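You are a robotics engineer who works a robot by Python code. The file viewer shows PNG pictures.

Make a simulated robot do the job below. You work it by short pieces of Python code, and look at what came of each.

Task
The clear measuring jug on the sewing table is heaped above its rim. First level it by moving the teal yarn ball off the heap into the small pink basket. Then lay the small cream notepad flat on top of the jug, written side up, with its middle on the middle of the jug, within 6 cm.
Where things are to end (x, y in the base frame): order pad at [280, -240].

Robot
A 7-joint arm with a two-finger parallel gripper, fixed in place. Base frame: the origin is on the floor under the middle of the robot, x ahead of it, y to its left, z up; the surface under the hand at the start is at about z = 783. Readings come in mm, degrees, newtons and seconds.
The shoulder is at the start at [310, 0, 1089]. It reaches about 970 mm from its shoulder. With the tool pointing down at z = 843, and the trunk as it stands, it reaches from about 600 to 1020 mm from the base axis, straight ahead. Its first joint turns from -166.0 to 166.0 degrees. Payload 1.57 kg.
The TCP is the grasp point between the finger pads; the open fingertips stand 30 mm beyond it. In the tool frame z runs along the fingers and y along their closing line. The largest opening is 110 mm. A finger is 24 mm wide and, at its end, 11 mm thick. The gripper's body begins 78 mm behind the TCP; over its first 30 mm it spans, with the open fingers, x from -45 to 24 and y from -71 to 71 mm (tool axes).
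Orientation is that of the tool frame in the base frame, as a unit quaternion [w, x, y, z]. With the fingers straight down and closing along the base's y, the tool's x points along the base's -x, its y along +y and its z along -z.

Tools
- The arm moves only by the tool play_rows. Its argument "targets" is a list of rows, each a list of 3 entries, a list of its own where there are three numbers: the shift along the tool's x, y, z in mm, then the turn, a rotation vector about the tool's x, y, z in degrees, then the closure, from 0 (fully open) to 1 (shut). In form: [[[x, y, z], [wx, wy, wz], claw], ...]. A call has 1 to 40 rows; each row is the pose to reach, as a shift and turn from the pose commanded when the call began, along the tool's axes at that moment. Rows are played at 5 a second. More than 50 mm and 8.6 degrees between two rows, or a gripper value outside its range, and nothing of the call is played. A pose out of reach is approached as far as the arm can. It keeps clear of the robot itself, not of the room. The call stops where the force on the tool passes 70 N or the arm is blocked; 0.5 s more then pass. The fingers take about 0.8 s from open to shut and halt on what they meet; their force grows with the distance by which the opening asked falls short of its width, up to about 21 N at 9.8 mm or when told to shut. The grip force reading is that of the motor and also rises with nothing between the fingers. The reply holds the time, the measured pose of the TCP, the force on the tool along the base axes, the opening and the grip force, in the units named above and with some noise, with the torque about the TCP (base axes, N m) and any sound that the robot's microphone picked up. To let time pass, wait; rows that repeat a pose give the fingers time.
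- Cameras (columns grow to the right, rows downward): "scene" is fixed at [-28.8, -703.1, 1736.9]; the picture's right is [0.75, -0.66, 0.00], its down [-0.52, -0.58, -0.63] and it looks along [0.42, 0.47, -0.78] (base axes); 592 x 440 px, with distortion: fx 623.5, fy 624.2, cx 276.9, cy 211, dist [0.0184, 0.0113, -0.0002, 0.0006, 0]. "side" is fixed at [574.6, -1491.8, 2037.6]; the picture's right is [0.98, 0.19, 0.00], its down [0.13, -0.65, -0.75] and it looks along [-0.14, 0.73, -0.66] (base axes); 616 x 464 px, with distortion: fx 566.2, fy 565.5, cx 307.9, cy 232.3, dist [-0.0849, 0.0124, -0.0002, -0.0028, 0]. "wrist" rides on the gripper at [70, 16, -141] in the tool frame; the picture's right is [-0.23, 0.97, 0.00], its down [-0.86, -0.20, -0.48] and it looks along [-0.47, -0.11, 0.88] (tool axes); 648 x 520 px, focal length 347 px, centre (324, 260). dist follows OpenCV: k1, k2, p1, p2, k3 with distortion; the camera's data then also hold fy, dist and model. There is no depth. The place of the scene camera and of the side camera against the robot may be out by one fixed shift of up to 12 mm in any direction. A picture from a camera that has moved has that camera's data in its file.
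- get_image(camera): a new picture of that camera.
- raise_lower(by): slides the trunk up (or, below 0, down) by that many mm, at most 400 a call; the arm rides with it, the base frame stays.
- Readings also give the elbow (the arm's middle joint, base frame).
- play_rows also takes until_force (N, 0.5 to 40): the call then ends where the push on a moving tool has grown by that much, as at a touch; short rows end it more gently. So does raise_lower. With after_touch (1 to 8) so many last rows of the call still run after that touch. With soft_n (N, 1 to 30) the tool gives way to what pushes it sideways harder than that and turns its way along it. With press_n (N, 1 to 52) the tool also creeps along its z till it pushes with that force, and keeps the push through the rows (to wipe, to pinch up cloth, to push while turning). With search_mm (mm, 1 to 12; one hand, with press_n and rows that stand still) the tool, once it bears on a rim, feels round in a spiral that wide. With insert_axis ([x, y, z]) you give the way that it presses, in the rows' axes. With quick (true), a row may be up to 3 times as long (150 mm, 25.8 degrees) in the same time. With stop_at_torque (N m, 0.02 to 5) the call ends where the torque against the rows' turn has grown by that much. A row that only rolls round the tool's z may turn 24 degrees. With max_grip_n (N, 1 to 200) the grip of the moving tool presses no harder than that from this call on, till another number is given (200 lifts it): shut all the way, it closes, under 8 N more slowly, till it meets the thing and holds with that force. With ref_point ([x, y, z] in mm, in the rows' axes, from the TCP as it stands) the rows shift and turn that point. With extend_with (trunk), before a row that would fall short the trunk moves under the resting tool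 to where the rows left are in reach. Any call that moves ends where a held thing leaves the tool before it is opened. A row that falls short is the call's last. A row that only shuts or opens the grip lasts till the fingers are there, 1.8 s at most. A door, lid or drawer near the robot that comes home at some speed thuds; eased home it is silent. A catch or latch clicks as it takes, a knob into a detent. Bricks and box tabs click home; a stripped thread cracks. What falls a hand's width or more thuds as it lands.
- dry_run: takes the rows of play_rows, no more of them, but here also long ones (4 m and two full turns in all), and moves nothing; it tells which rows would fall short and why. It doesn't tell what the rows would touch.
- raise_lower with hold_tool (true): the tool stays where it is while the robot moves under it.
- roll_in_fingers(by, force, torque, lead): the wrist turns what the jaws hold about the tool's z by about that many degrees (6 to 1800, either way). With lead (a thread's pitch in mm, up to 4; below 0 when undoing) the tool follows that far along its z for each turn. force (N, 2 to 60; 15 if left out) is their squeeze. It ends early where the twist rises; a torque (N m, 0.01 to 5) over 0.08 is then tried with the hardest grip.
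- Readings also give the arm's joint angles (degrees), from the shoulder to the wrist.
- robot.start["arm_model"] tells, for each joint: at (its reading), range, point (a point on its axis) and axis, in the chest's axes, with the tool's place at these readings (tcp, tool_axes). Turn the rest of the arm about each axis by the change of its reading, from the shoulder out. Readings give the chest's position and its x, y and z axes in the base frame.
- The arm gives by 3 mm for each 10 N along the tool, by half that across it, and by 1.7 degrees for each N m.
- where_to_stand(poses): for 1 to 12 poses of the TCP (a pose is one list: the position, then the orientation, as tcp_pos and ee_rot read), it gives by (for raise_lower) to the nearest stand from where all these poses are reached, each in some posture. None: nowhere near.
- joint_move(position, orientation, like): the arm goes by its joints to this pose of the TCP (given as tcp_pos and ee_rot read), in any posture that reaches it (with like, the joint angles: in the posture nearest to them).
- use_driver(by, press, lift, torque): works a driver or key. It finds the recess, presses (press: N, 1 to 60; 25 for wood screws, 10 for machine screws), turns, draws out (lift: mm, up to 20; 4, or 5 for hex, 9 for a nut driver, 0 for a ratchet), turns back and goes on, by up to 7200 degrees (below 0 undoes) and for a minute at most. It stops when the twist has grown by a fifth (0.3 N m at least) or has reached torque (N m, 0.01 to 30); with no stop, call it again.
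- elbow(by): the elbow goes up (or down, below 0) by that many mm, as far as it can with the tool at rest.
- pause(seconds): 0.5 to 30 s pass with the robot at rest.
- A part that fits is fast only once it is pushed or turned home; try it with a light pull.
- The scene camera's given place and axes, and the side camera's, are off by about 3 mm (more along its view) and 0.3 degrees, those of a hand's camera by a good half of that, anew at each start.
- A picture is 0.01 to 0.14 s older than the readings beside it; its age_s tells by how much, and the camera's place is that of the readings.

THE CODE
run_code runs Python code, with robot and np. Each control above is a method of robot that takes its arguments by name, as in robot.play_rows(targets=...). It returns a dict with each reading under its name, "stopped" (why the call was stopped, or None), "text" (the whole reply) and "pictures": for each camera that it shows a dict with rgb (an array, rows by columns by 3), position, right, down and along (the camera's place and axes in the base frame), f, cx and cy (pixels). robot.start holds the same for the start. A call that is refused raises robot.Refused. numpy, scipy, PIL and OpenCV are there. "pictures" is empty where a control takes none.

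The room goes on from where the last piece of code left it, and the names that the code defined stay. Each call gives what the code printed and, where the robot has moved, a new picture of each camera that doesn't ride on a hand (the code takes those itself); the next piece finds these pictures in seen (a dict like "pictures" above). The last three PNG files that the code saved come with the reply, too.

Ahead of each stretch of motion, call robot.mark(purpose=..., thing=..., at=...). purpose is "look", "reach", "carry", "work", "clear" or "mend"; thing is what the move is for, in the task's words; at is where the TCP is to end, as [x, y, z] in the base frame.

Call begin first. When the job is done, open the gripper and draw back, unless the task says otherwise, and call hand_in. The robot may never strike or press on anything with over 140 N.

Request:
begin()

```text
The code runs in /workdir/runs/start0.
time_s: 0.0
tcp_pos: [317.9, -417.8, 1199.3]
ee_rot: [0.0, 0.0, 1.0, 0.001]
force: [-0.3, 0.3, 1.0]
moment: [0.01, -0.05, 0.0]
width: 110.0
gripper_force: 0.1
joint angles: [37.5, 117.7, 59.4, 94.1, -123.1, -114.7, -146.8]
elbow: [553.1, -225.5, 1282.4]
trunk travel left (down, up): [-264.0, 346.0]
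chest position: [309.5, -1.6, 1087.5]
chest axes: [[1.0, 0.0, -0.0004], [0.0, 1.0, 0.0006], [0.0004, -0.0006, 1.0]]
at 0 s; pictures: scene, side
```

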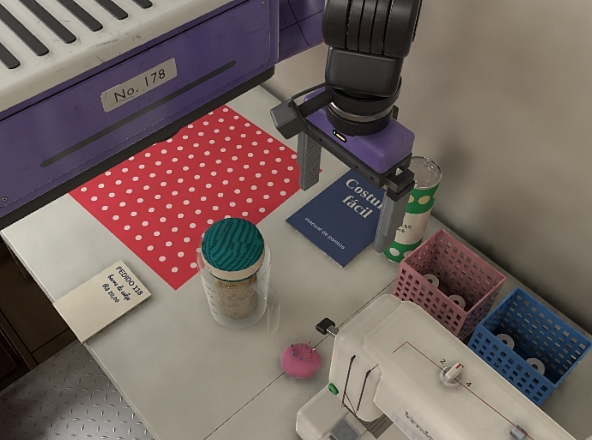

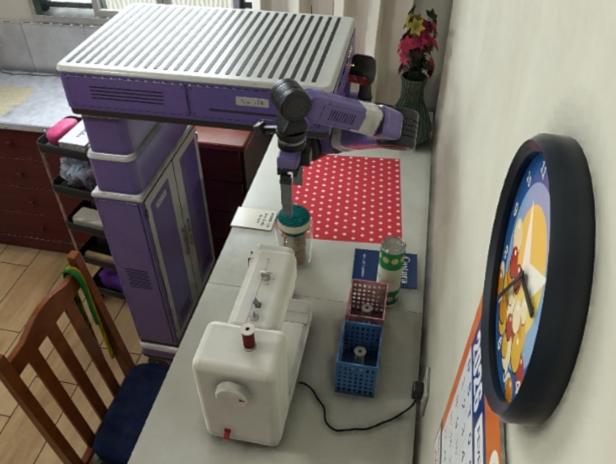

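```python
import cv2, json
from PIL import Image
s=robot.start
for k,v in s.items():
    if k not in('pictures','text'): print(k,v)
P={}
for c in ['scene','side','wrist']:
    r=robot.get_image(camera=c); P[c]=r['pictures'][c]
    print(c,{k:v for k,v in P[c].items() if k!='rgb'})
def save(p,name,box=None,sc=2):
    im=Image.fromarray(p['rgb'] if isinstance(p,dict) else p)
    if box: im=im.crop(box)
    im=im.resize((int(im.width*sc),int(im.height*sc)),Image.BICUBIC); im.save(name)
save(P['scene'],'scene.png',sc=2.5);save(P['side'],'side.png',(200,130,450,410),5);save(P['wrist'],'wrist.png')
```

```text
stopped None
time_s 0.0
tcp_pos [317.9, -417.8, 1199.3]
ee_rot [0.0, 0.0, 1.0, 0.001]
force [-0.3, 0.3, 1.0]
moment [0.01, -0.05, 0.0]
width 110.0
gripper_force 0.1
joint angles [37.5, 117.7, 59.4, 94.1, -123.1, -114.7, -146.8]
elbow [553.1, -225.5, 1282.4]
trunk travel left (down, up) [-264.0, 346.0]
chest position [309.5, -1.6, 1087.5]
chest axes [[1.0, 0.0, -0.0004], [0.0, 1.0, 0.0006], [0.0004, -0.0006, 1.0]]
arm_model {'at': [37.54, 117.69, 59.37, 94.07, -123.07, -114.67, -146.8], 'range': [[-164.0, 164.0], [-84.0, 124.0], [-147.0, 147.0], [2.0, 147.0], [-164.0, 164.0], [-115.0, 115.0], [-172.0, 172.0]], 'point': [[-0.5, 0.7, 100.9], [-0.4, 0.7, 0.9], [79.9, -61.0, 54.2], [240.3, -225.5, 195.6], [182.7, -301.4, 259.6], [7.8, -416.0, 355.6], [7.8, -416.0, 285.6]], 'axis': [[0.0004, -0.0006, -1.0], [-0.6093, -0.7929, 0.0002], [0.702, -0.5393, 0.4652], [0.0068, -0.6481, -0.7615], [-0.7602, -0.4981, 0.4171], [-0.5481, 0.8364, -0.0003], [0.0004, 0.0, -1.0]], 'slides': [False, False, False, False, False, False, False], 'tcp': [7.9, -416.0, 112.6], 'tool_axes': [[-1.0, -0.0006, -0.0004], [-0.0006, 1.0, 0.0], [0.0004, 0.0, -1.0]]}
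scene {'position': array([ -28.8, -703.1, 1736.9]), 'right': array([ 0.7473, -0.6645,  0.    ]), 'down': array([-0.5186, -0.5833, -0.6252]), 'along': array([ 0.4154,  0.4672, -0.7805]), 'f': 623.5, 'cx': 276.9, 'cy': 211.0, 'fy': 624.2, 'dist': array([ 0.0184,  0.0113, -0.0002,  0.0006,  0.    ]), 'model': 'radial', 'age_s': 0.043}
side {'position': array([  574.6, -1491.8,  2037.6]), 'right': array([0.9819, 0.1895, 0.    ]), 'down': array([ 0.1258, -0.6522, -0.7476]), 'along': array([-0.1416,  0.734 , -0.6642]), 'f': 566.2, 'cx': 307.9, 'cy': 232.3, 'fy': 565.5, 'dist': array([-0.0849,  0.0124, -0.0002, -0.0028,  0.    ]), 'model': 'radial', 'age_s': 0.021}
wrist {'position': array([ 249.5, -403.2, 1341.2]), 'right': array([2.273e-01, 9.738e-01, 1.000e-04]), 'down': array([ 0.8553, -0.1997,  0.478 ]), 'along': array([ 0.4656, -0.1085, -0.8783]), 'f': 347.3, 'cx': 324.0, 'cy': 260.0, 'age_s': 0.036}
at 0 s; pictures: scene.png, side.png, wrist.png
```

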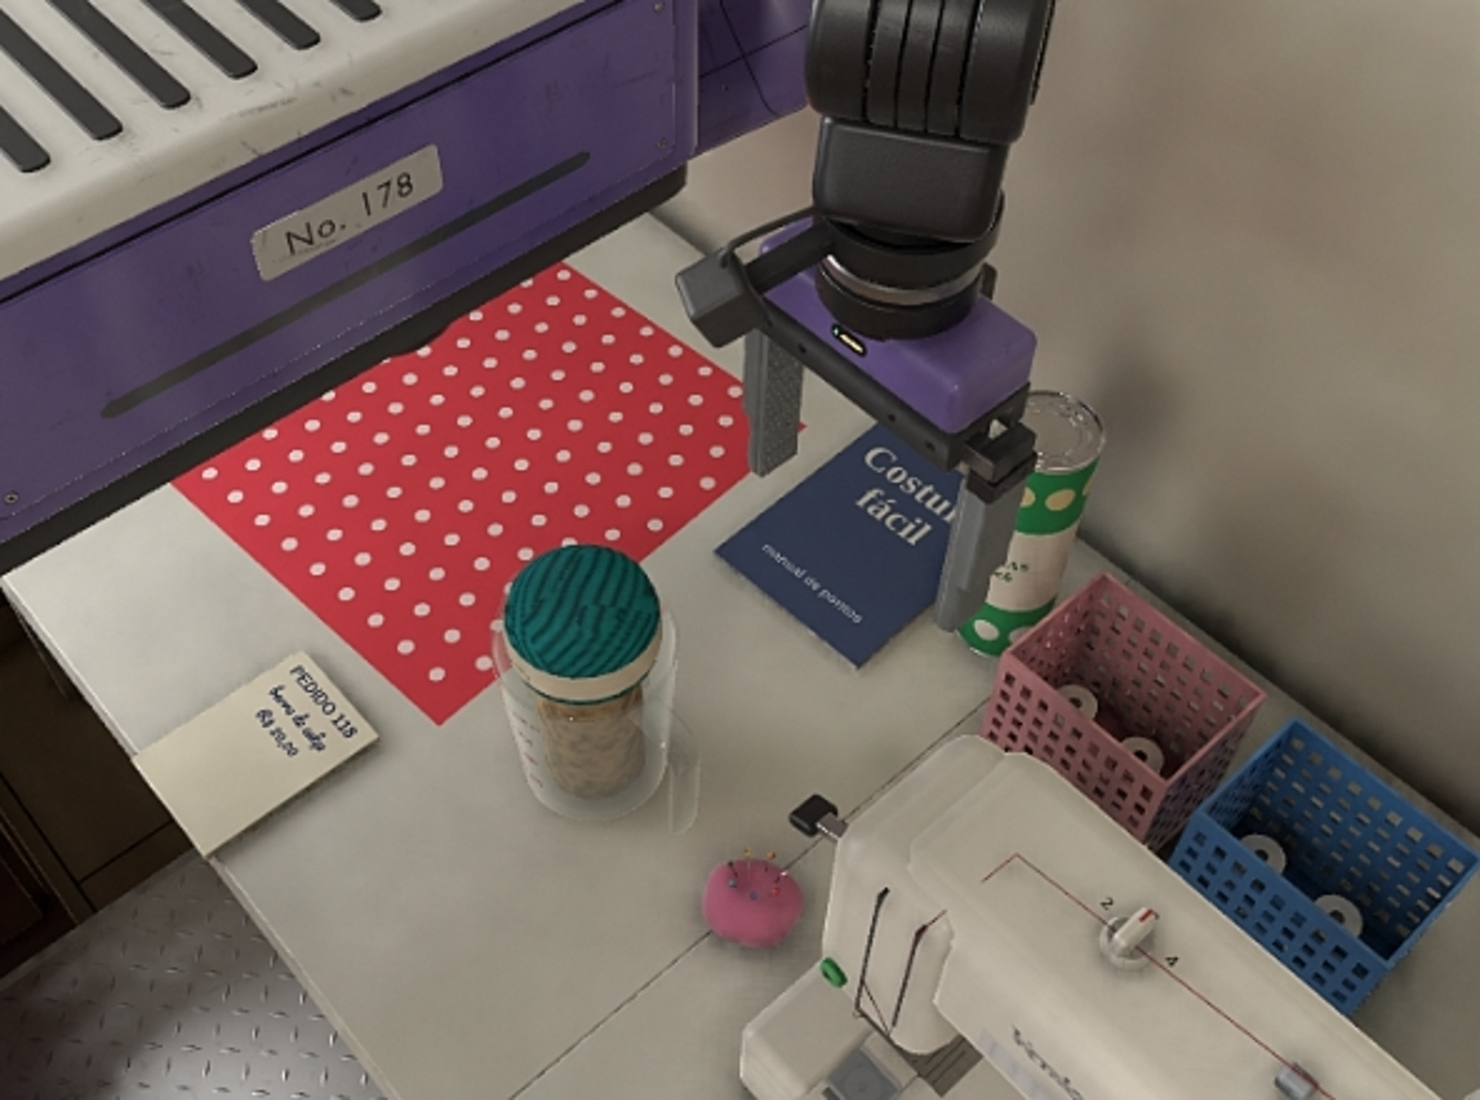

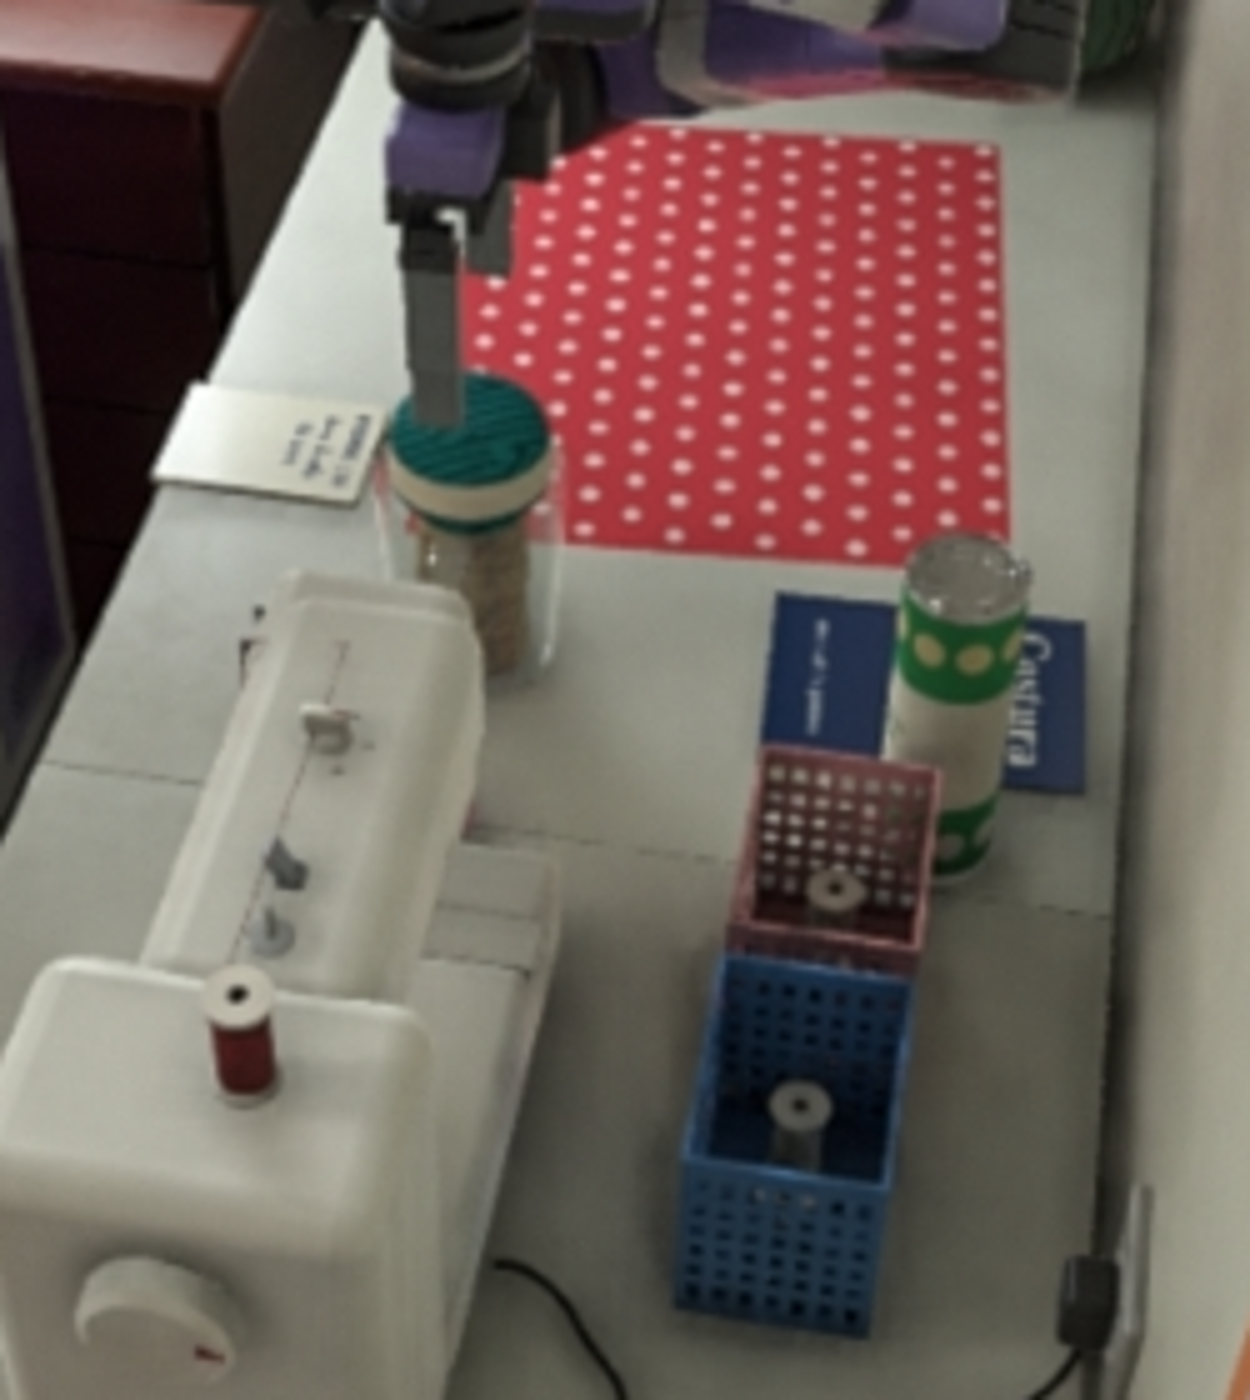

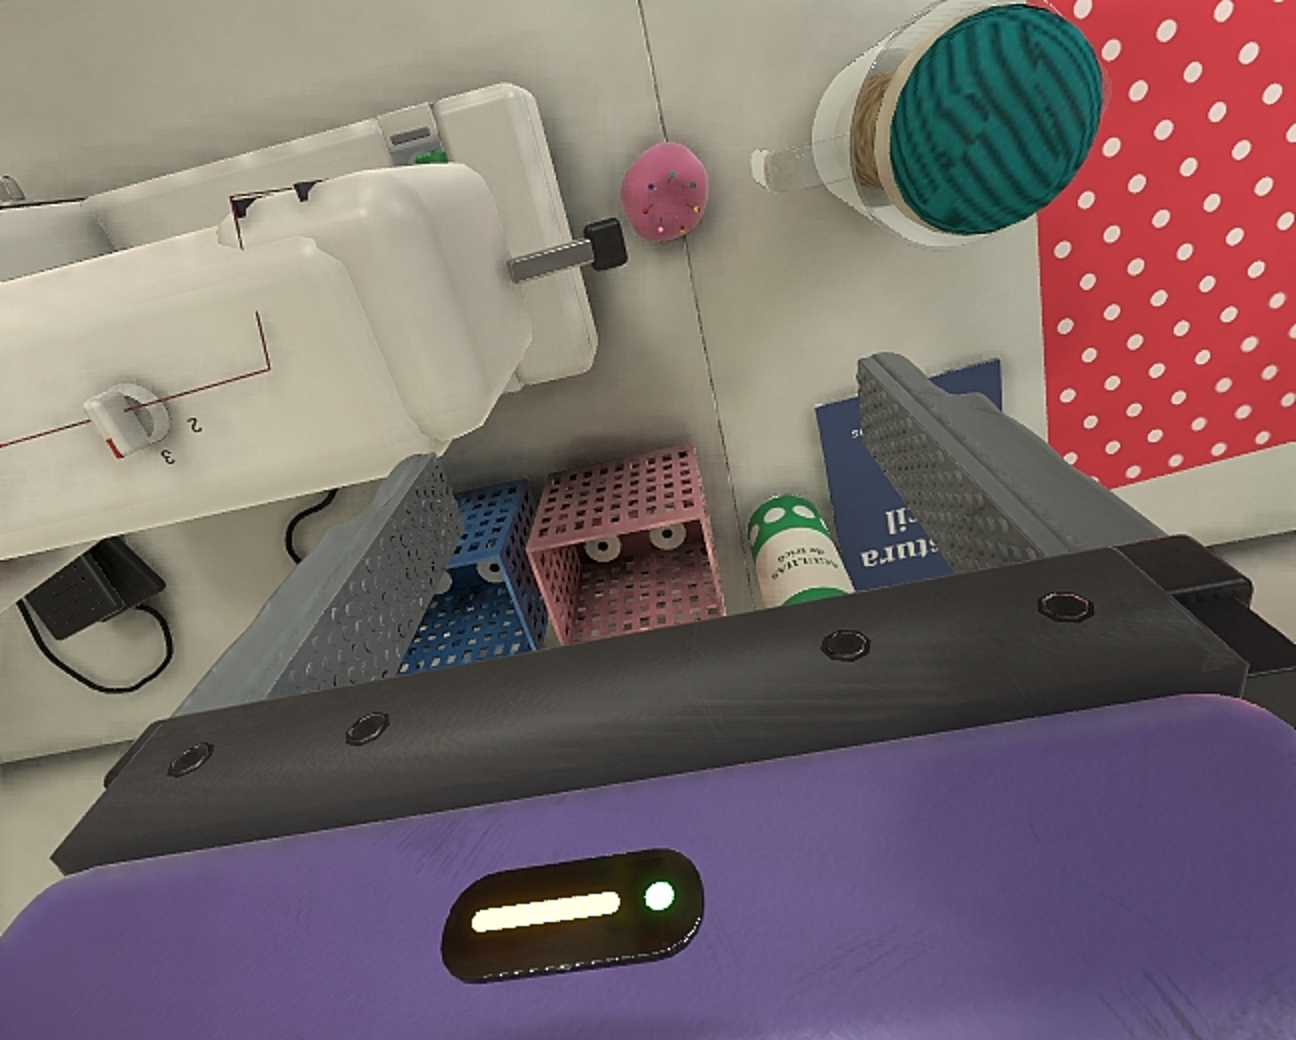

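```python
from scipy.spatial.transform import Rotation as Ro, Slerp
from scipy.optimize import least_squares
def KD(p):
    return np.array([[p['f'],0,p['cx']],[0,p.get('fy',p['f']),p['cy']],[0,0,1.]]), np.array(p.get('dist',np.zeros(5)),float)
def RM(p): return np.array([p['right'],p['down'],p['along']],float)
def ray(p,uv):
    K,D=KD(p); x=cv2.undistortPoints(np.array([[uv]],float),K,D)[0,0]
    d=RM(p).T@np.array([x[0],x[1],1]); return np.array(p['position'],float),d/np.linalg.norm(d)
def onz(p,uv,z):
    o,d=ray(p,uv); return o+d*(z-o[2])/d[2]
def proj(p,X):
    X=np.atleast_2d(np.array(X,float));K,D=KD(p)
    c=(X-p['position'])@RM(p).T
    return cv2.projectPoints(c,np.zeros(3),np.zeros(3),K,D)[0][:,0]
def tri(*obs):
    A=np.zeros((3,3));b=np.zeros(3);rs=[ray(p,uv) for p,uv in obs]
    for o,d in rs:
        M=np.eye(3)-np.outer(d,d);A+=M;b+=M@o
    X=np.linalg.solve(A,b)
    return X.round(1),[round(float(np.linalg.norm(np.cross(X-o,d))),1) for o,d in rs]
def avg(c,n=6):
    ps=[robot.get_image(camera=c)['pictures'][c] for i in range(n)]
    p=dict(ps[-1]); p['rgb']=np.mean([q['rgb'] for q in ps],0).round().astype(np.uint8)
    for k in['position','right','down','along']: p[k]=np.mean([q[k] for q in ps],0)
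    return p
from PIL import ImageDraw
def zoom(p,name,box,sc,pts=None,lines=None,grid=10,gain=None):
    a=p['rgb'][box[1]:box[3],box[0]:box[2]]
    if gain: a=np.clip((a.astype(float)-gain[0])*gain[1],0,255).astype(np.uint8)
    im=Image.fromarray(a).resize((a.shape[1]*sc,a.shape[0]*sc),Image.BICUBIC);d=ImageDraw.Draw(im)
    f=lambda u:((u[0]-box[0]+.5)*sc,(u[1]-box[1]+.5)*sc)
    for u in range(-(-box[0]//grid)*grid,box[2],grid):
        x=f((u,0))[0];d.line([x,0,x,8],fill='yellow');d.text((x+2,8),str(u),fill='yellow')
    for v in range(-(-box[1]//grid)*grid,box[3],grid):
        y=f((0,v))[1];d.line([0,y,8,y],fill='yellow');d.text((10,y-4),str(v),fill='yellow')
    if pts is not None:
        for u in proj(p,pts):
            x,y=f(u);d.ellipse([x-1.5,y-1.5,x+1.5,y+1.5],fill='red')
    if lines is not None:
        for L in lines: d.line([f(u) for u in proj(p,L)],fill='magenta')
    im.save(name)
P0={c:avg(c) for c in P}
zoom(P0['scene'],'a.png',(180,205,300,345),8)
zoom(P0['scene'],'b.png',(40,245,170,360),9)
zoom(P0['side'],'c.png',(220,190,325,280),11)
```

```text
at 0 s; pictures: a.png, b.png, c.png
```

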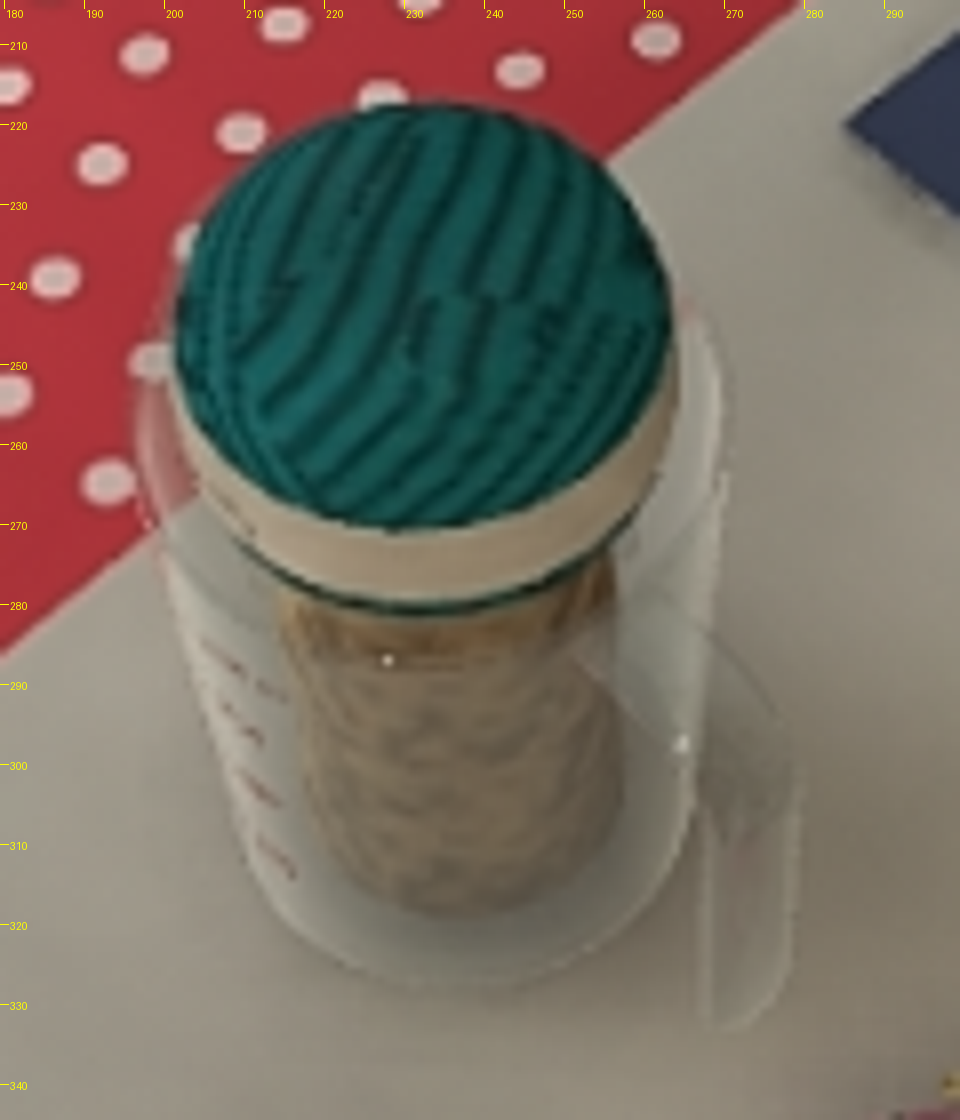

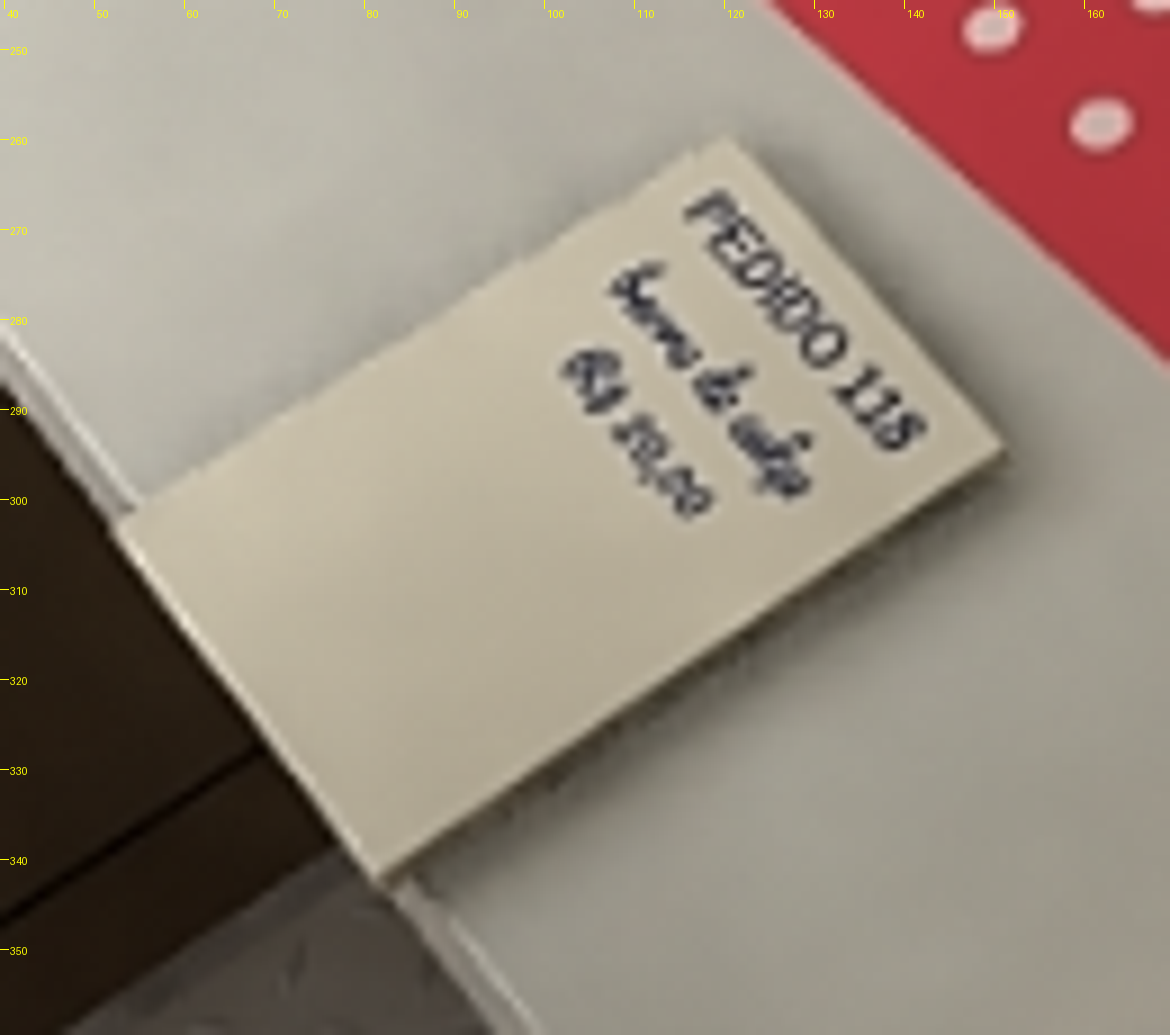

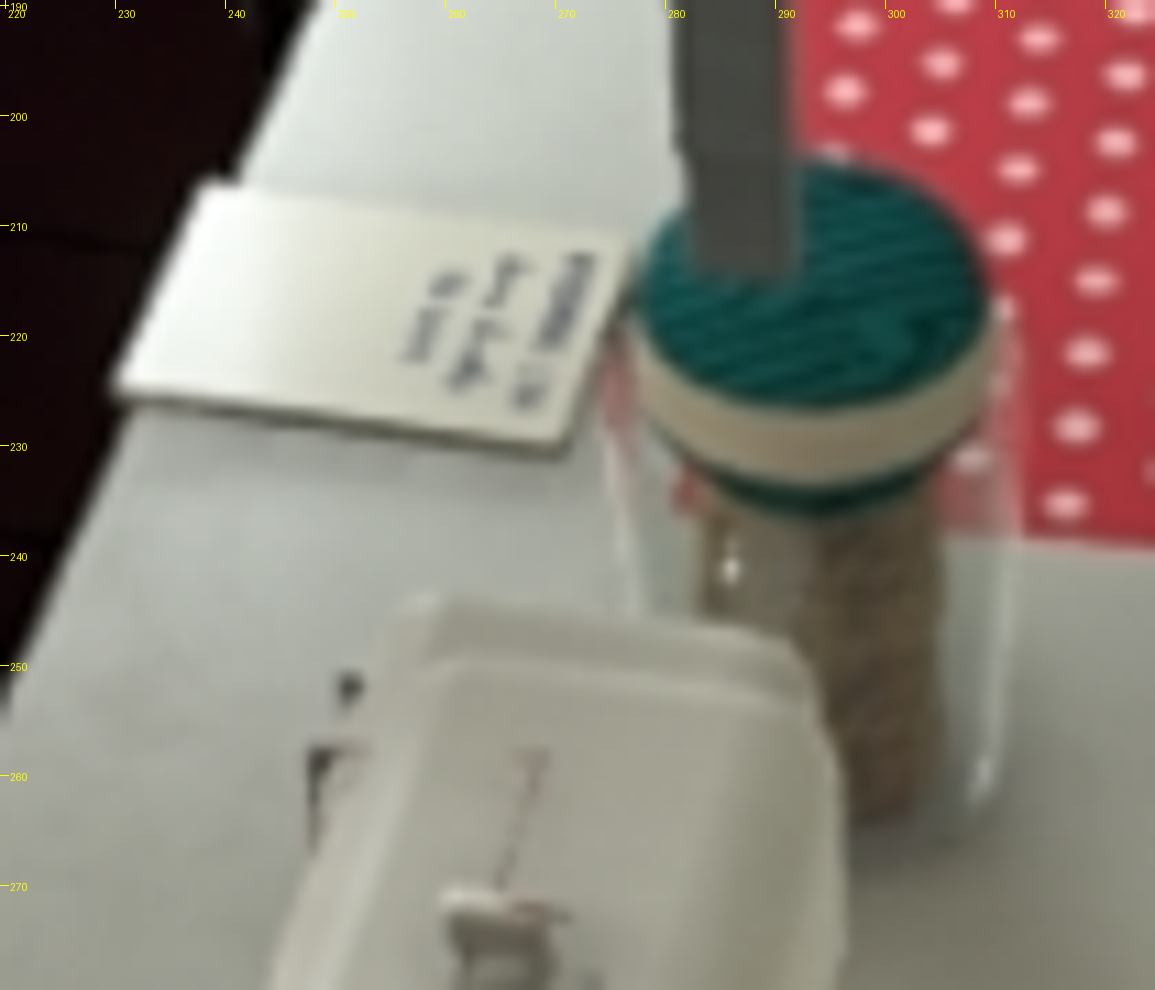

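```python
zoom(P0['wrist'],'a.png',(360,0,600,220),5)
zoom(P0['scene'],'b.png',(375,145,530,350),6)
zoom(P0['wrist'],'c.png',(230,170,530,340),5)
S,D_,W=P0['scene'],P0['side'],P0['wrist']
for a,b in [((52,303),(238,206)),((81.5,342),(229.8,224.5)),((151.3,294),(270,229.7)),((120.3,259),(277,211))]:
    print('pad',tri((S,a),(D_,b)),onz(S,a,791).round(1))
print('ball',tri((S,(232.5,249)),(D_,(293.4,220)),(W,(494,60))))
print('book corner',tri((S,(285,220)),(D_,(355.3,248)),(W,(499.8,179))))
print('book corner2',tri((S,(343.7,266.5)),(W,(407.5,202.5))))
```

```text
pad (array([ 46.8, -37.4, 801.7]), [0.5, 0.5]) [ 47.3 -30.3 791. ]
pad (array([  46.5, -134.2,  799.2]), [0.1, 0.1]) [  47.1 -129.3  791. ]
pad (array([ 184.5, -133.8,  798.3]), [0.4, 0.4]) [ 185.9 -129.7  791. ]
pad (array([184.7, -34.8, 798.2]), [0.8, 0.8]) [185.8 -30.5 791. ]
ball (array([ 285.8, -239.7,  947. ]), [4.5, 3.4, 7.6])
book corner (array([ 469.8, -160.8,  787.9]), [3.5, 4.2, 6.7])
book corner2 (array([ 467.6, -316.5,  803. ]), [5.6, 5.6])
at 0 s; pictures: a.png, b.png, c.png
```

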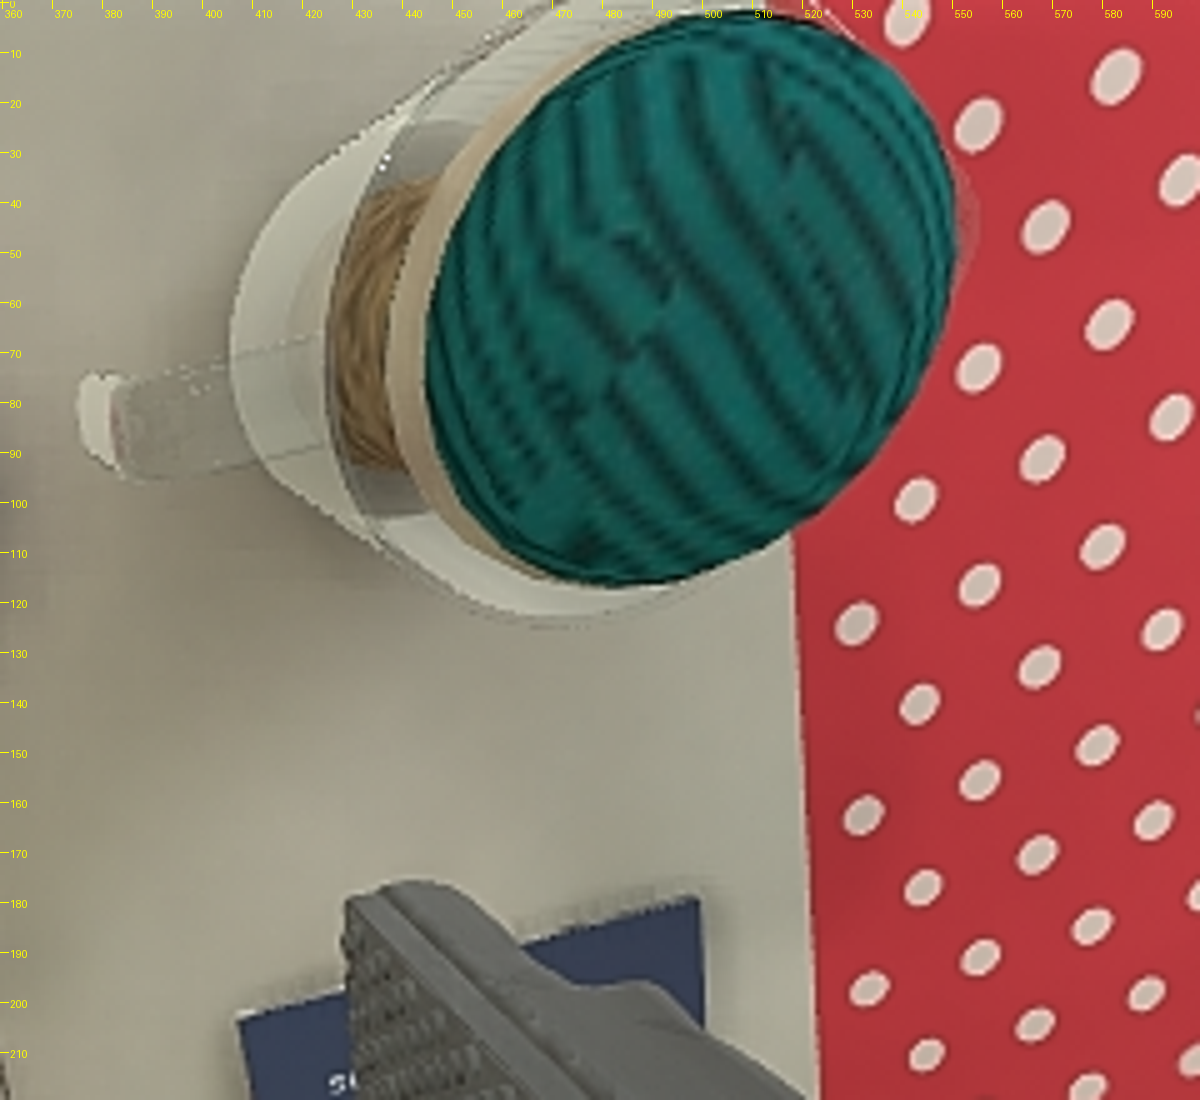

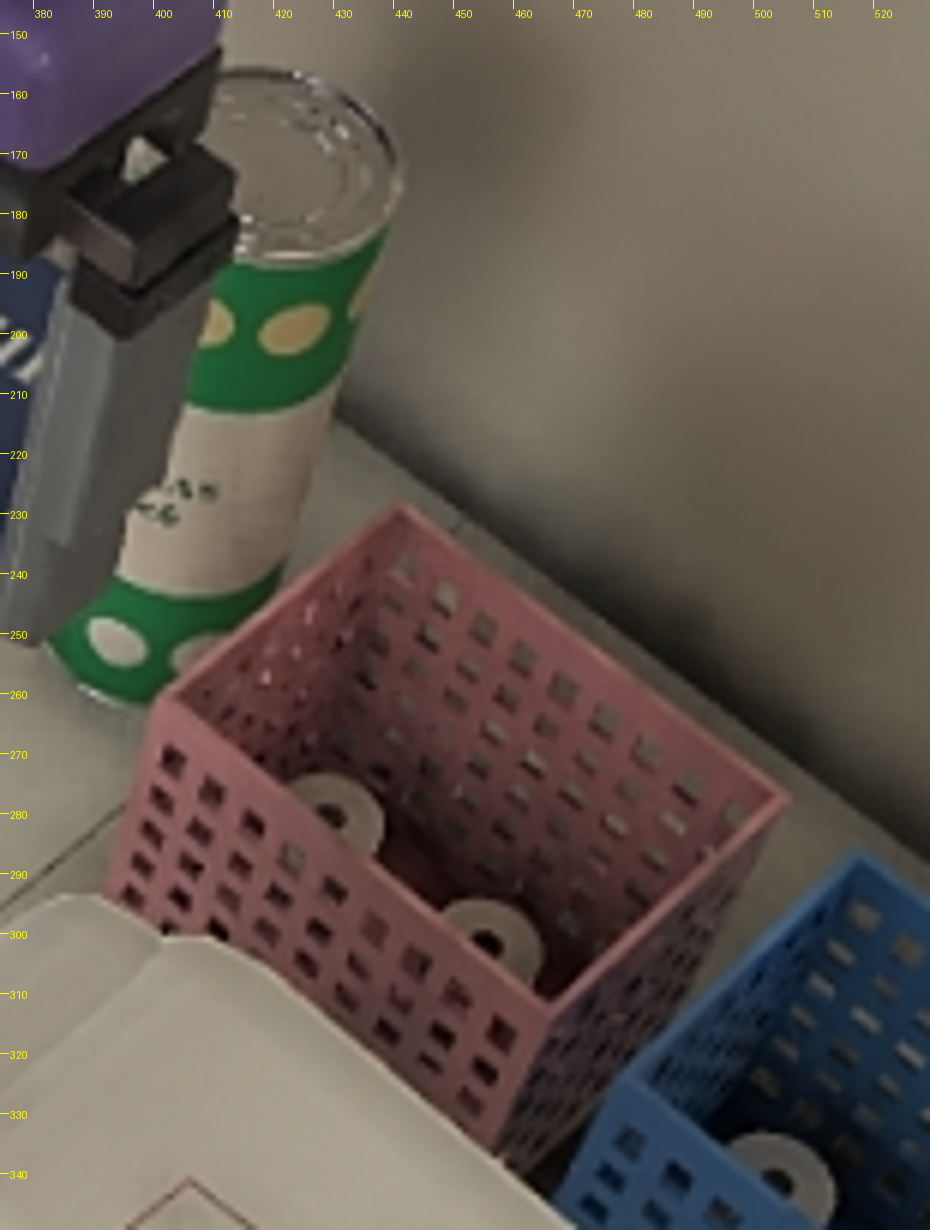

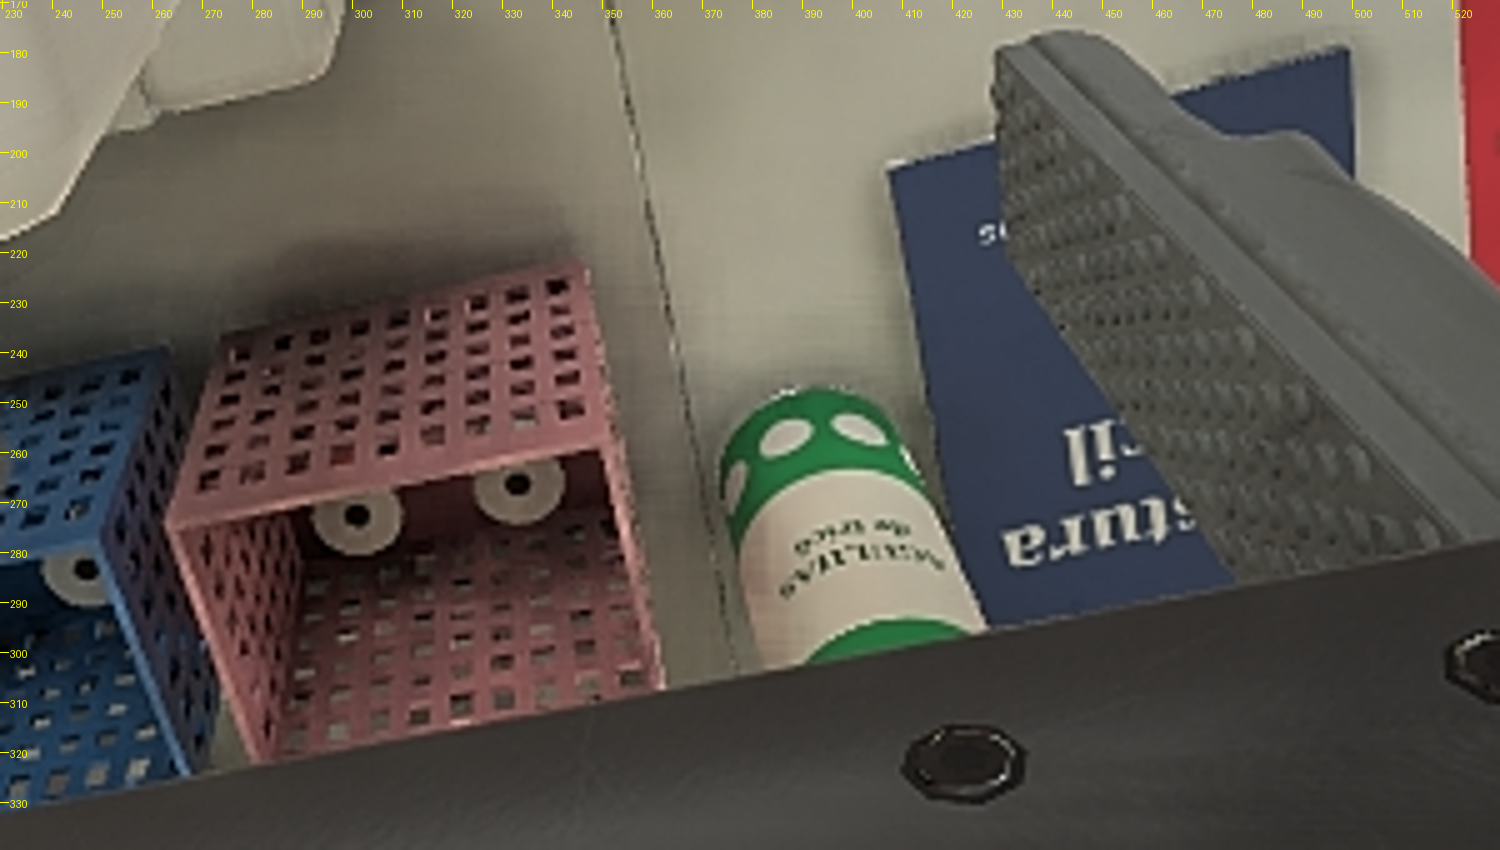

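```python
from scipy import ndimage as ni
def dots(p,amin,amax):
    a=p['rgb'].astype(float)
    red=(a[...,0]>1.8*a[...,1])&(a[...,0]>90)
    if p is D_: red=(a[...,0]>1.65*a[...,1])&(a[...,0]>90)
    l,n=ni.label(red);sz=ni.sum(red,l,range(1,n+1));red=l==(np.argmax(sz)+1)
    h=ni.binary_fill_holes(red)&~red
    l,n=ni.label(h);out=[]
    for i in range(1,n+1):
        m=l==i
        if amin<=m.sum()<=amax:
            m2=ni.binary_dilation(m,iterations=1);w=np.clip(a[...,1]-np.median(a[...,1][red]),0,None)*m2
            c=ni.center_of_mass(w);out.append((c[1],c[0]))
    return np.array(out)
dS,dD,dW=dots(S,8,80),dots(D_,2,30),dots(W,15,200)
XS=np.array([onz(S,u,792) for u in dS]);XD=np.array([onz(D_,u,792) for u in dD]);XW=np.array([onz(W,u,784) for u in dW])
print(len(dS),len(dD),len(dW))
im=Image.new('RGB',(1200,1200),'white');d=ImageDraw.Draw(im)
for X,c in((XS,'red'),(XD,'green'),(XW,'blue')):
    for x in X:
        u,v=(x[0]-100)*2,(400-x[1])*2;d.ellipse([u-3,v-3,u+3,v+3],fill=c)
im.save('a.png')
zoom(D_,'b.png',(325,228,430,405),6)
```

```text
97 150 51
at 0 s; pictures: a.png, b.png
```

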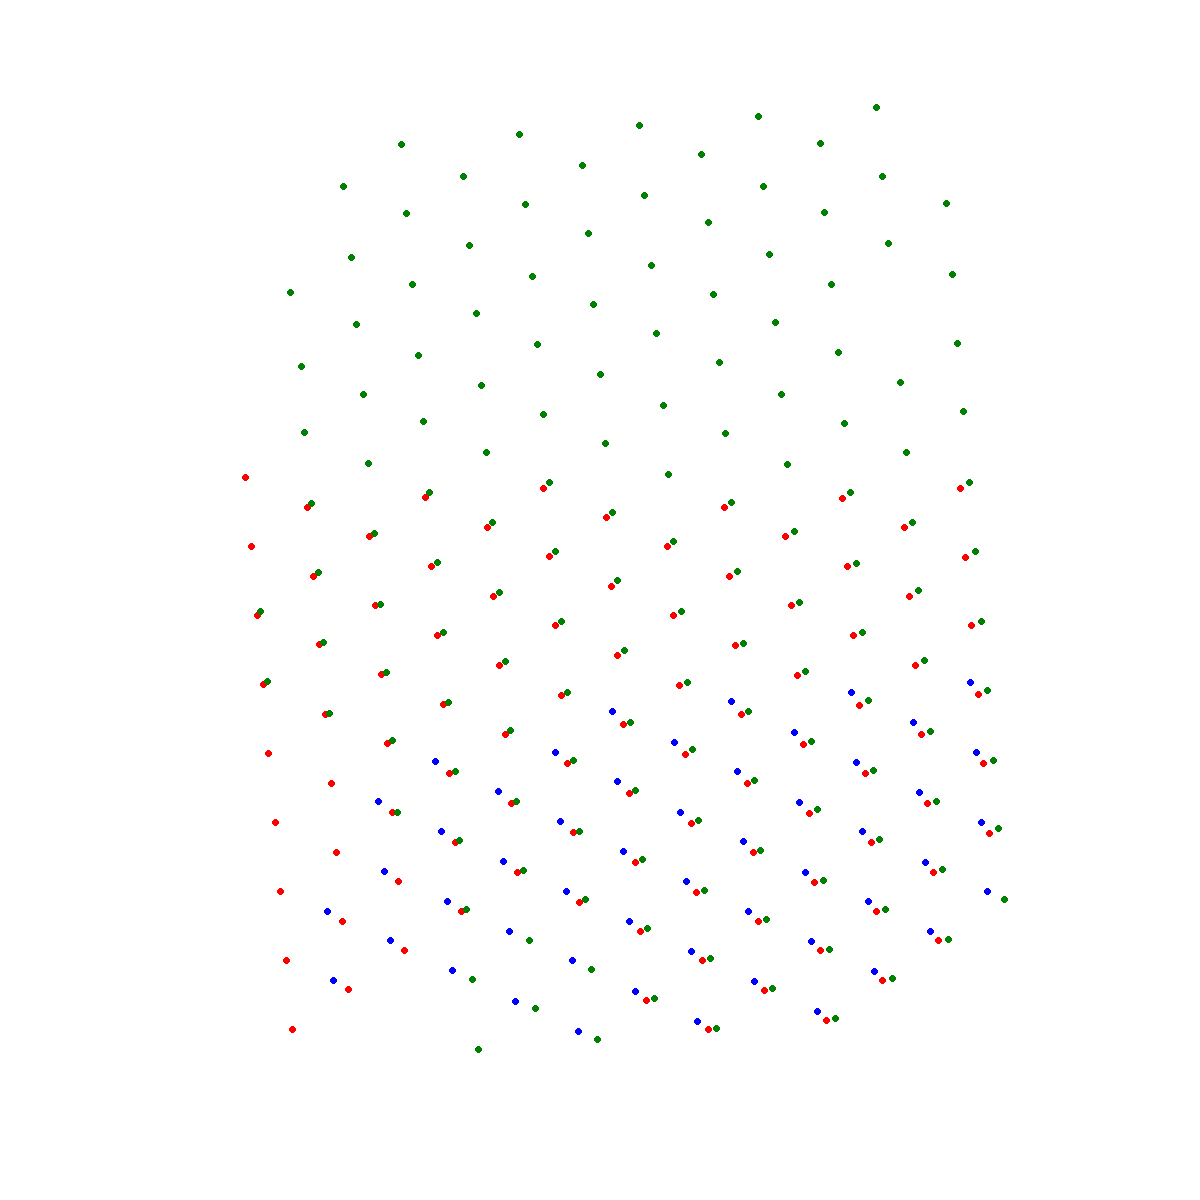

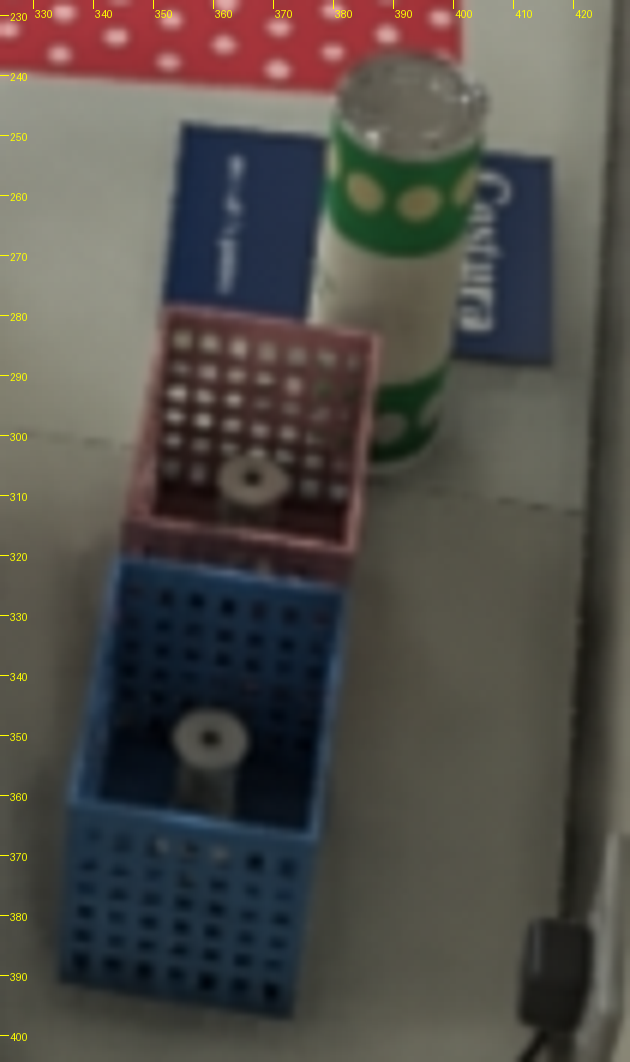

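```python
tracks=[]
for i,x in enumerate(XS):
    t={'scene':dS[i]}
    j=np.argmin(np.linalg.norm((XD-x)[:,:2],axis=1))
    if np.linalg.norm((XD[j]-x)[:2])<12:t['side']=dD[j]
    j=np.argmin(np.linalg.norm((XW-x)[:,:2],axis=1))
    if np.linalg.norm((XW[j]-x)[:2])<13:t['wrist']=dW[j]
    if len(t)>1:tracks.append(t)
extra={'book1':{'scene':(285,220),'side':(354.5,248),'wrist':(499.6,178.8)},
'book2':{'scene':(343.7,266.5),'wrist':(407,203.5)},
'bA':{'scene':(400.7,260),'side':(352,278),'wrist':(352.5,256.5)},
'bB':{'scene':(465.5,313.8),'side':(345,314),'wrist':(262.5,274)},
'bC':{'scene':(506.5,277.5),'side':(383.7,319.3)},
'bD':{'scene':(441.5,228.3),'side':(388,282.8)},
'sp1':{'scene':(429.7,280.7),'side':(366.5,307.2),'wrist':(333.1,266.4)},
'sp2':{'scene':(455.7,301.8),'wrist':(301,272.6)},
'p1':{'scene':(52,303),'side':(238,206)},'p2':{'scene':(81.5,342),'side':(229.8,224.5)},'p3':{'scene':(151.3,294),'side':(270,229.7)},'p4':{'scene':(120.3,259),'side':(277,211)}}
def adj(p,dp,dr):
    q=dict(p);R=Ro.from_rotvec(np.radians(dr)).as_matrix()
    q['position']=p['position']+dp
    for k in['right','down','along']:q[k]=R@p[k]
    return q
def cams(x):
    return {'scene':adj(P0['scene'],x[0:3]+x[3:6],x[6:9]),'side':adj(P0['side'],x[0:3]+x[9:12],x[12:15]),'wrist':adj(P0['wrist'],x[15:18],x[18:21])}
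def tri0(obs):
    A=np.zeros((3,3));b=np.zeros(3)
    for p,uv in obs:
        o,d=ray(p,uv);M=np.eye(3)-np.outer(d,d);A+=M;b+=M@o
    return np.linalg.solve(A,b)
def res(x):
    C=cams(x);r=[x[0:3]/7,x[3:6]/3,x[6:9]/.25,x[9:12]/3,x[12:15]/.25,x[15:18]/1.5,x[18:21]/.15,[(x[21]-784)/1.]]
    for t in tracks:
        X=np.mean([onz(C[c],u,x[21]) for c,u in t.items()],0)
        for c,u in t.items(): r.append((proj(C[c],X)[0]-u)/.4)
    for t in extra.values():
        X=tri0([(C[c],u) for c,u in t.items()])
        for c,u in t.items(): r.append((proj(C[c],X)[0]-u)/.5)
    return np.concatenate(r)
x0=np.zeros(22);x0[21]=784
sol=least_squares(res,x0);print(sol.x.round(2),sol.cost)
C=cams(sol.x);S,D_,W=C['scene'],C['side'],C['wrist']
for k,t in extra.items():print(k,tri(*[(C[c],u) for c,u in t.items()]))
print('can top',tri((S,(419,172)),(D_,(392.7,244.5))))
print('ball',tri((S,(232.5,249)),(D_,(293.4,220)),(W,(494,60))))
print('edge',[onz(S,u,783).round(1) for u in[(40,281),(54.5,301),(90,348),(99,359)]])
print('wall',[onz(S,u,783).round(1) for u in[(430,214),(528,287)]])
```

```text
[-1.0970e+01 -2.4600e+00 -3.6000e-01 -1.2200e+00 -4.4000e-01  1.2200e+00
  6.0000e-02 -8.0000e-02 -1.0000e-02 -7.9000e-01 -1.0000e-02 -1.2800e+00
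 -2.0000e-02 -1.0000e-02 -1.1000e-01  5.0000e-01  1.1000e-01  9.0000e-02
 -4.0000e-02 -1.0000e-02  9.0000e-02  7.8397e+02] 10.834237987842204
book1 (array([ 461.9, -163.8,  789.8]), [0.6, 0.4, 0.5])
book2 (array([ 472. , -312.3,  785.6]), [0.8, 0.8])
bA (array([ 480.6, -416.4,  913. ]), [0.5, 0.3, 0.5])
bB (array([ 479.4, -546.5,  913.1]), [1.0, 0.6, 0.6])
bC (array([ 579. , -547.5,  913.7]), [0.6, 0.6])
bD (array([ 578.6, -419.5,  915.1]), [1.0, 1.0])
sp1 (array([ 529.5, -452.7,  843. ]), [0.1, 0.1, 0.1])
sp2 (array([ 529.3, -507.3,  843.2]), [0.3, 0.3])
p1 (array([ 36.4, -33.8, 795.1]), [0.1, 0.1])
p2 (array([  36.1, -131.8,  793.2]), [0.1, 0.1])
p3 (array([ 175. , -132. ,  793.1]), [0.1, 0.1])
p4 (array([175.3, -32. , 792.4]), [0.1, 0.1])
can top (array([ 578.4, -352.6,  997. ]), [0.1, 0.1])
ball (array([ 280. , -238.3,  942.4]), [2.0, 1.3, 2.2])
edge [array([ 43.7,  29.7, 783. ]), array([ 42.6, -24.6, 783. ]), array([  41.9, -144.5,  783. ]), array([  42.6, -171.5,  783. ])]
wall [array([ 687.9, -337.2,  783. ]), array([ 688.4, -560. ,  783. ])]
at 0 s; pictures: none, as the robot has not moved
```

```python
def sil(p,c,r,n=72):
    o=p['position'];v=np.array(c)-o;L=np.linalg.norm(v);v/=L
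    a=np.cross(v,[0,0,1]);a/=np.linalg.norm(a);b=np.cross(v,a)
    cc=np.array(c)-v*r*r/L;rr=r*np.sqrt(1-r*r/L/L);t=np.linspace(0,2*np.pi,n)
    return cc+rr*(np.outer(np.cos(t),a)+np.outer(np.sin(t),b))
def circ(c,r,n=72):
    t=np.linspace(0,2*np.pi,n);return np.array(c)+r*np.c_[np.cos(t),np.sin(t),0*t]
def z2p(box,sc,pts): return [(box[0]+x/sc-.5,box[1]+y/sc-.5) for x,y in pts]
oS=z2p((180,205),8,[(430,102),(320,123),(230,190),(185,270),(170,350),(200,490),(260,570),(420,617),(560,580),(640,500),(680,370),(665,280),(605,165),(520,118)])
oD=z2p((220,190),11,[(830,158),(920,190),(975,255),(993,330),(975,420),(900,495),(815,520),(720,487),(650,410),(632,320),(655,235)])
oW=z2p((360,0),5,[(740,11),(860,45),(935,130),(955,220),(930,360),(860,475),(790,530),(700,575),(620,588),(500,565),(420,490),(387,360),(410,240),(480,125),(600,40)])
def rb(x):
    return [np.linalg.norm(np.cross(x[:3]-ray(p,u)[0],ray(p,u)[1]))-x[3] for p,o in((S,oS),(D_,oD),(W,oW)) for u in o]
sb=least_squares(rb,[280,-238,942,48]);print(sb.x,np.round(sb.fun,1))
bc,br=sb.x[:3],sb.x[3]
zoom(S,'a.png',(180,205,300,345),8,lines=[sil(S,bc,br),circ([280,-238,783],50),circ([280,-238,925],57)])
zoom(W,'b.png',(360,0,600,220),5,lines=[sil(W,bc,br),circ([280,-238,783],50),circ([280,-238,925],57)])
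save(D_,'c.png',sc=2.3)
```

```text
[ 280.517001   -241.28224925  944.4082229    49.82538179] [ 0.3  0.5  0.3 -0.2 -0.6  0.1  1.5 -0.2  0.2  0.  -0.2 -0.7  1.7  0.7
 -2.3 -1.9 -1.7 -1.7 -0.6 -0.3  0.8 -0.8 -0.6 -0.3  0.8 -0.9 -0.   0.8
  0.8  1.1  1.6  0.6  0.4 -0.1  0.4  0.4  0.1  0.2  0.3 -0.7]
at 0 s; pictures: a.png, b.png, c.png
```

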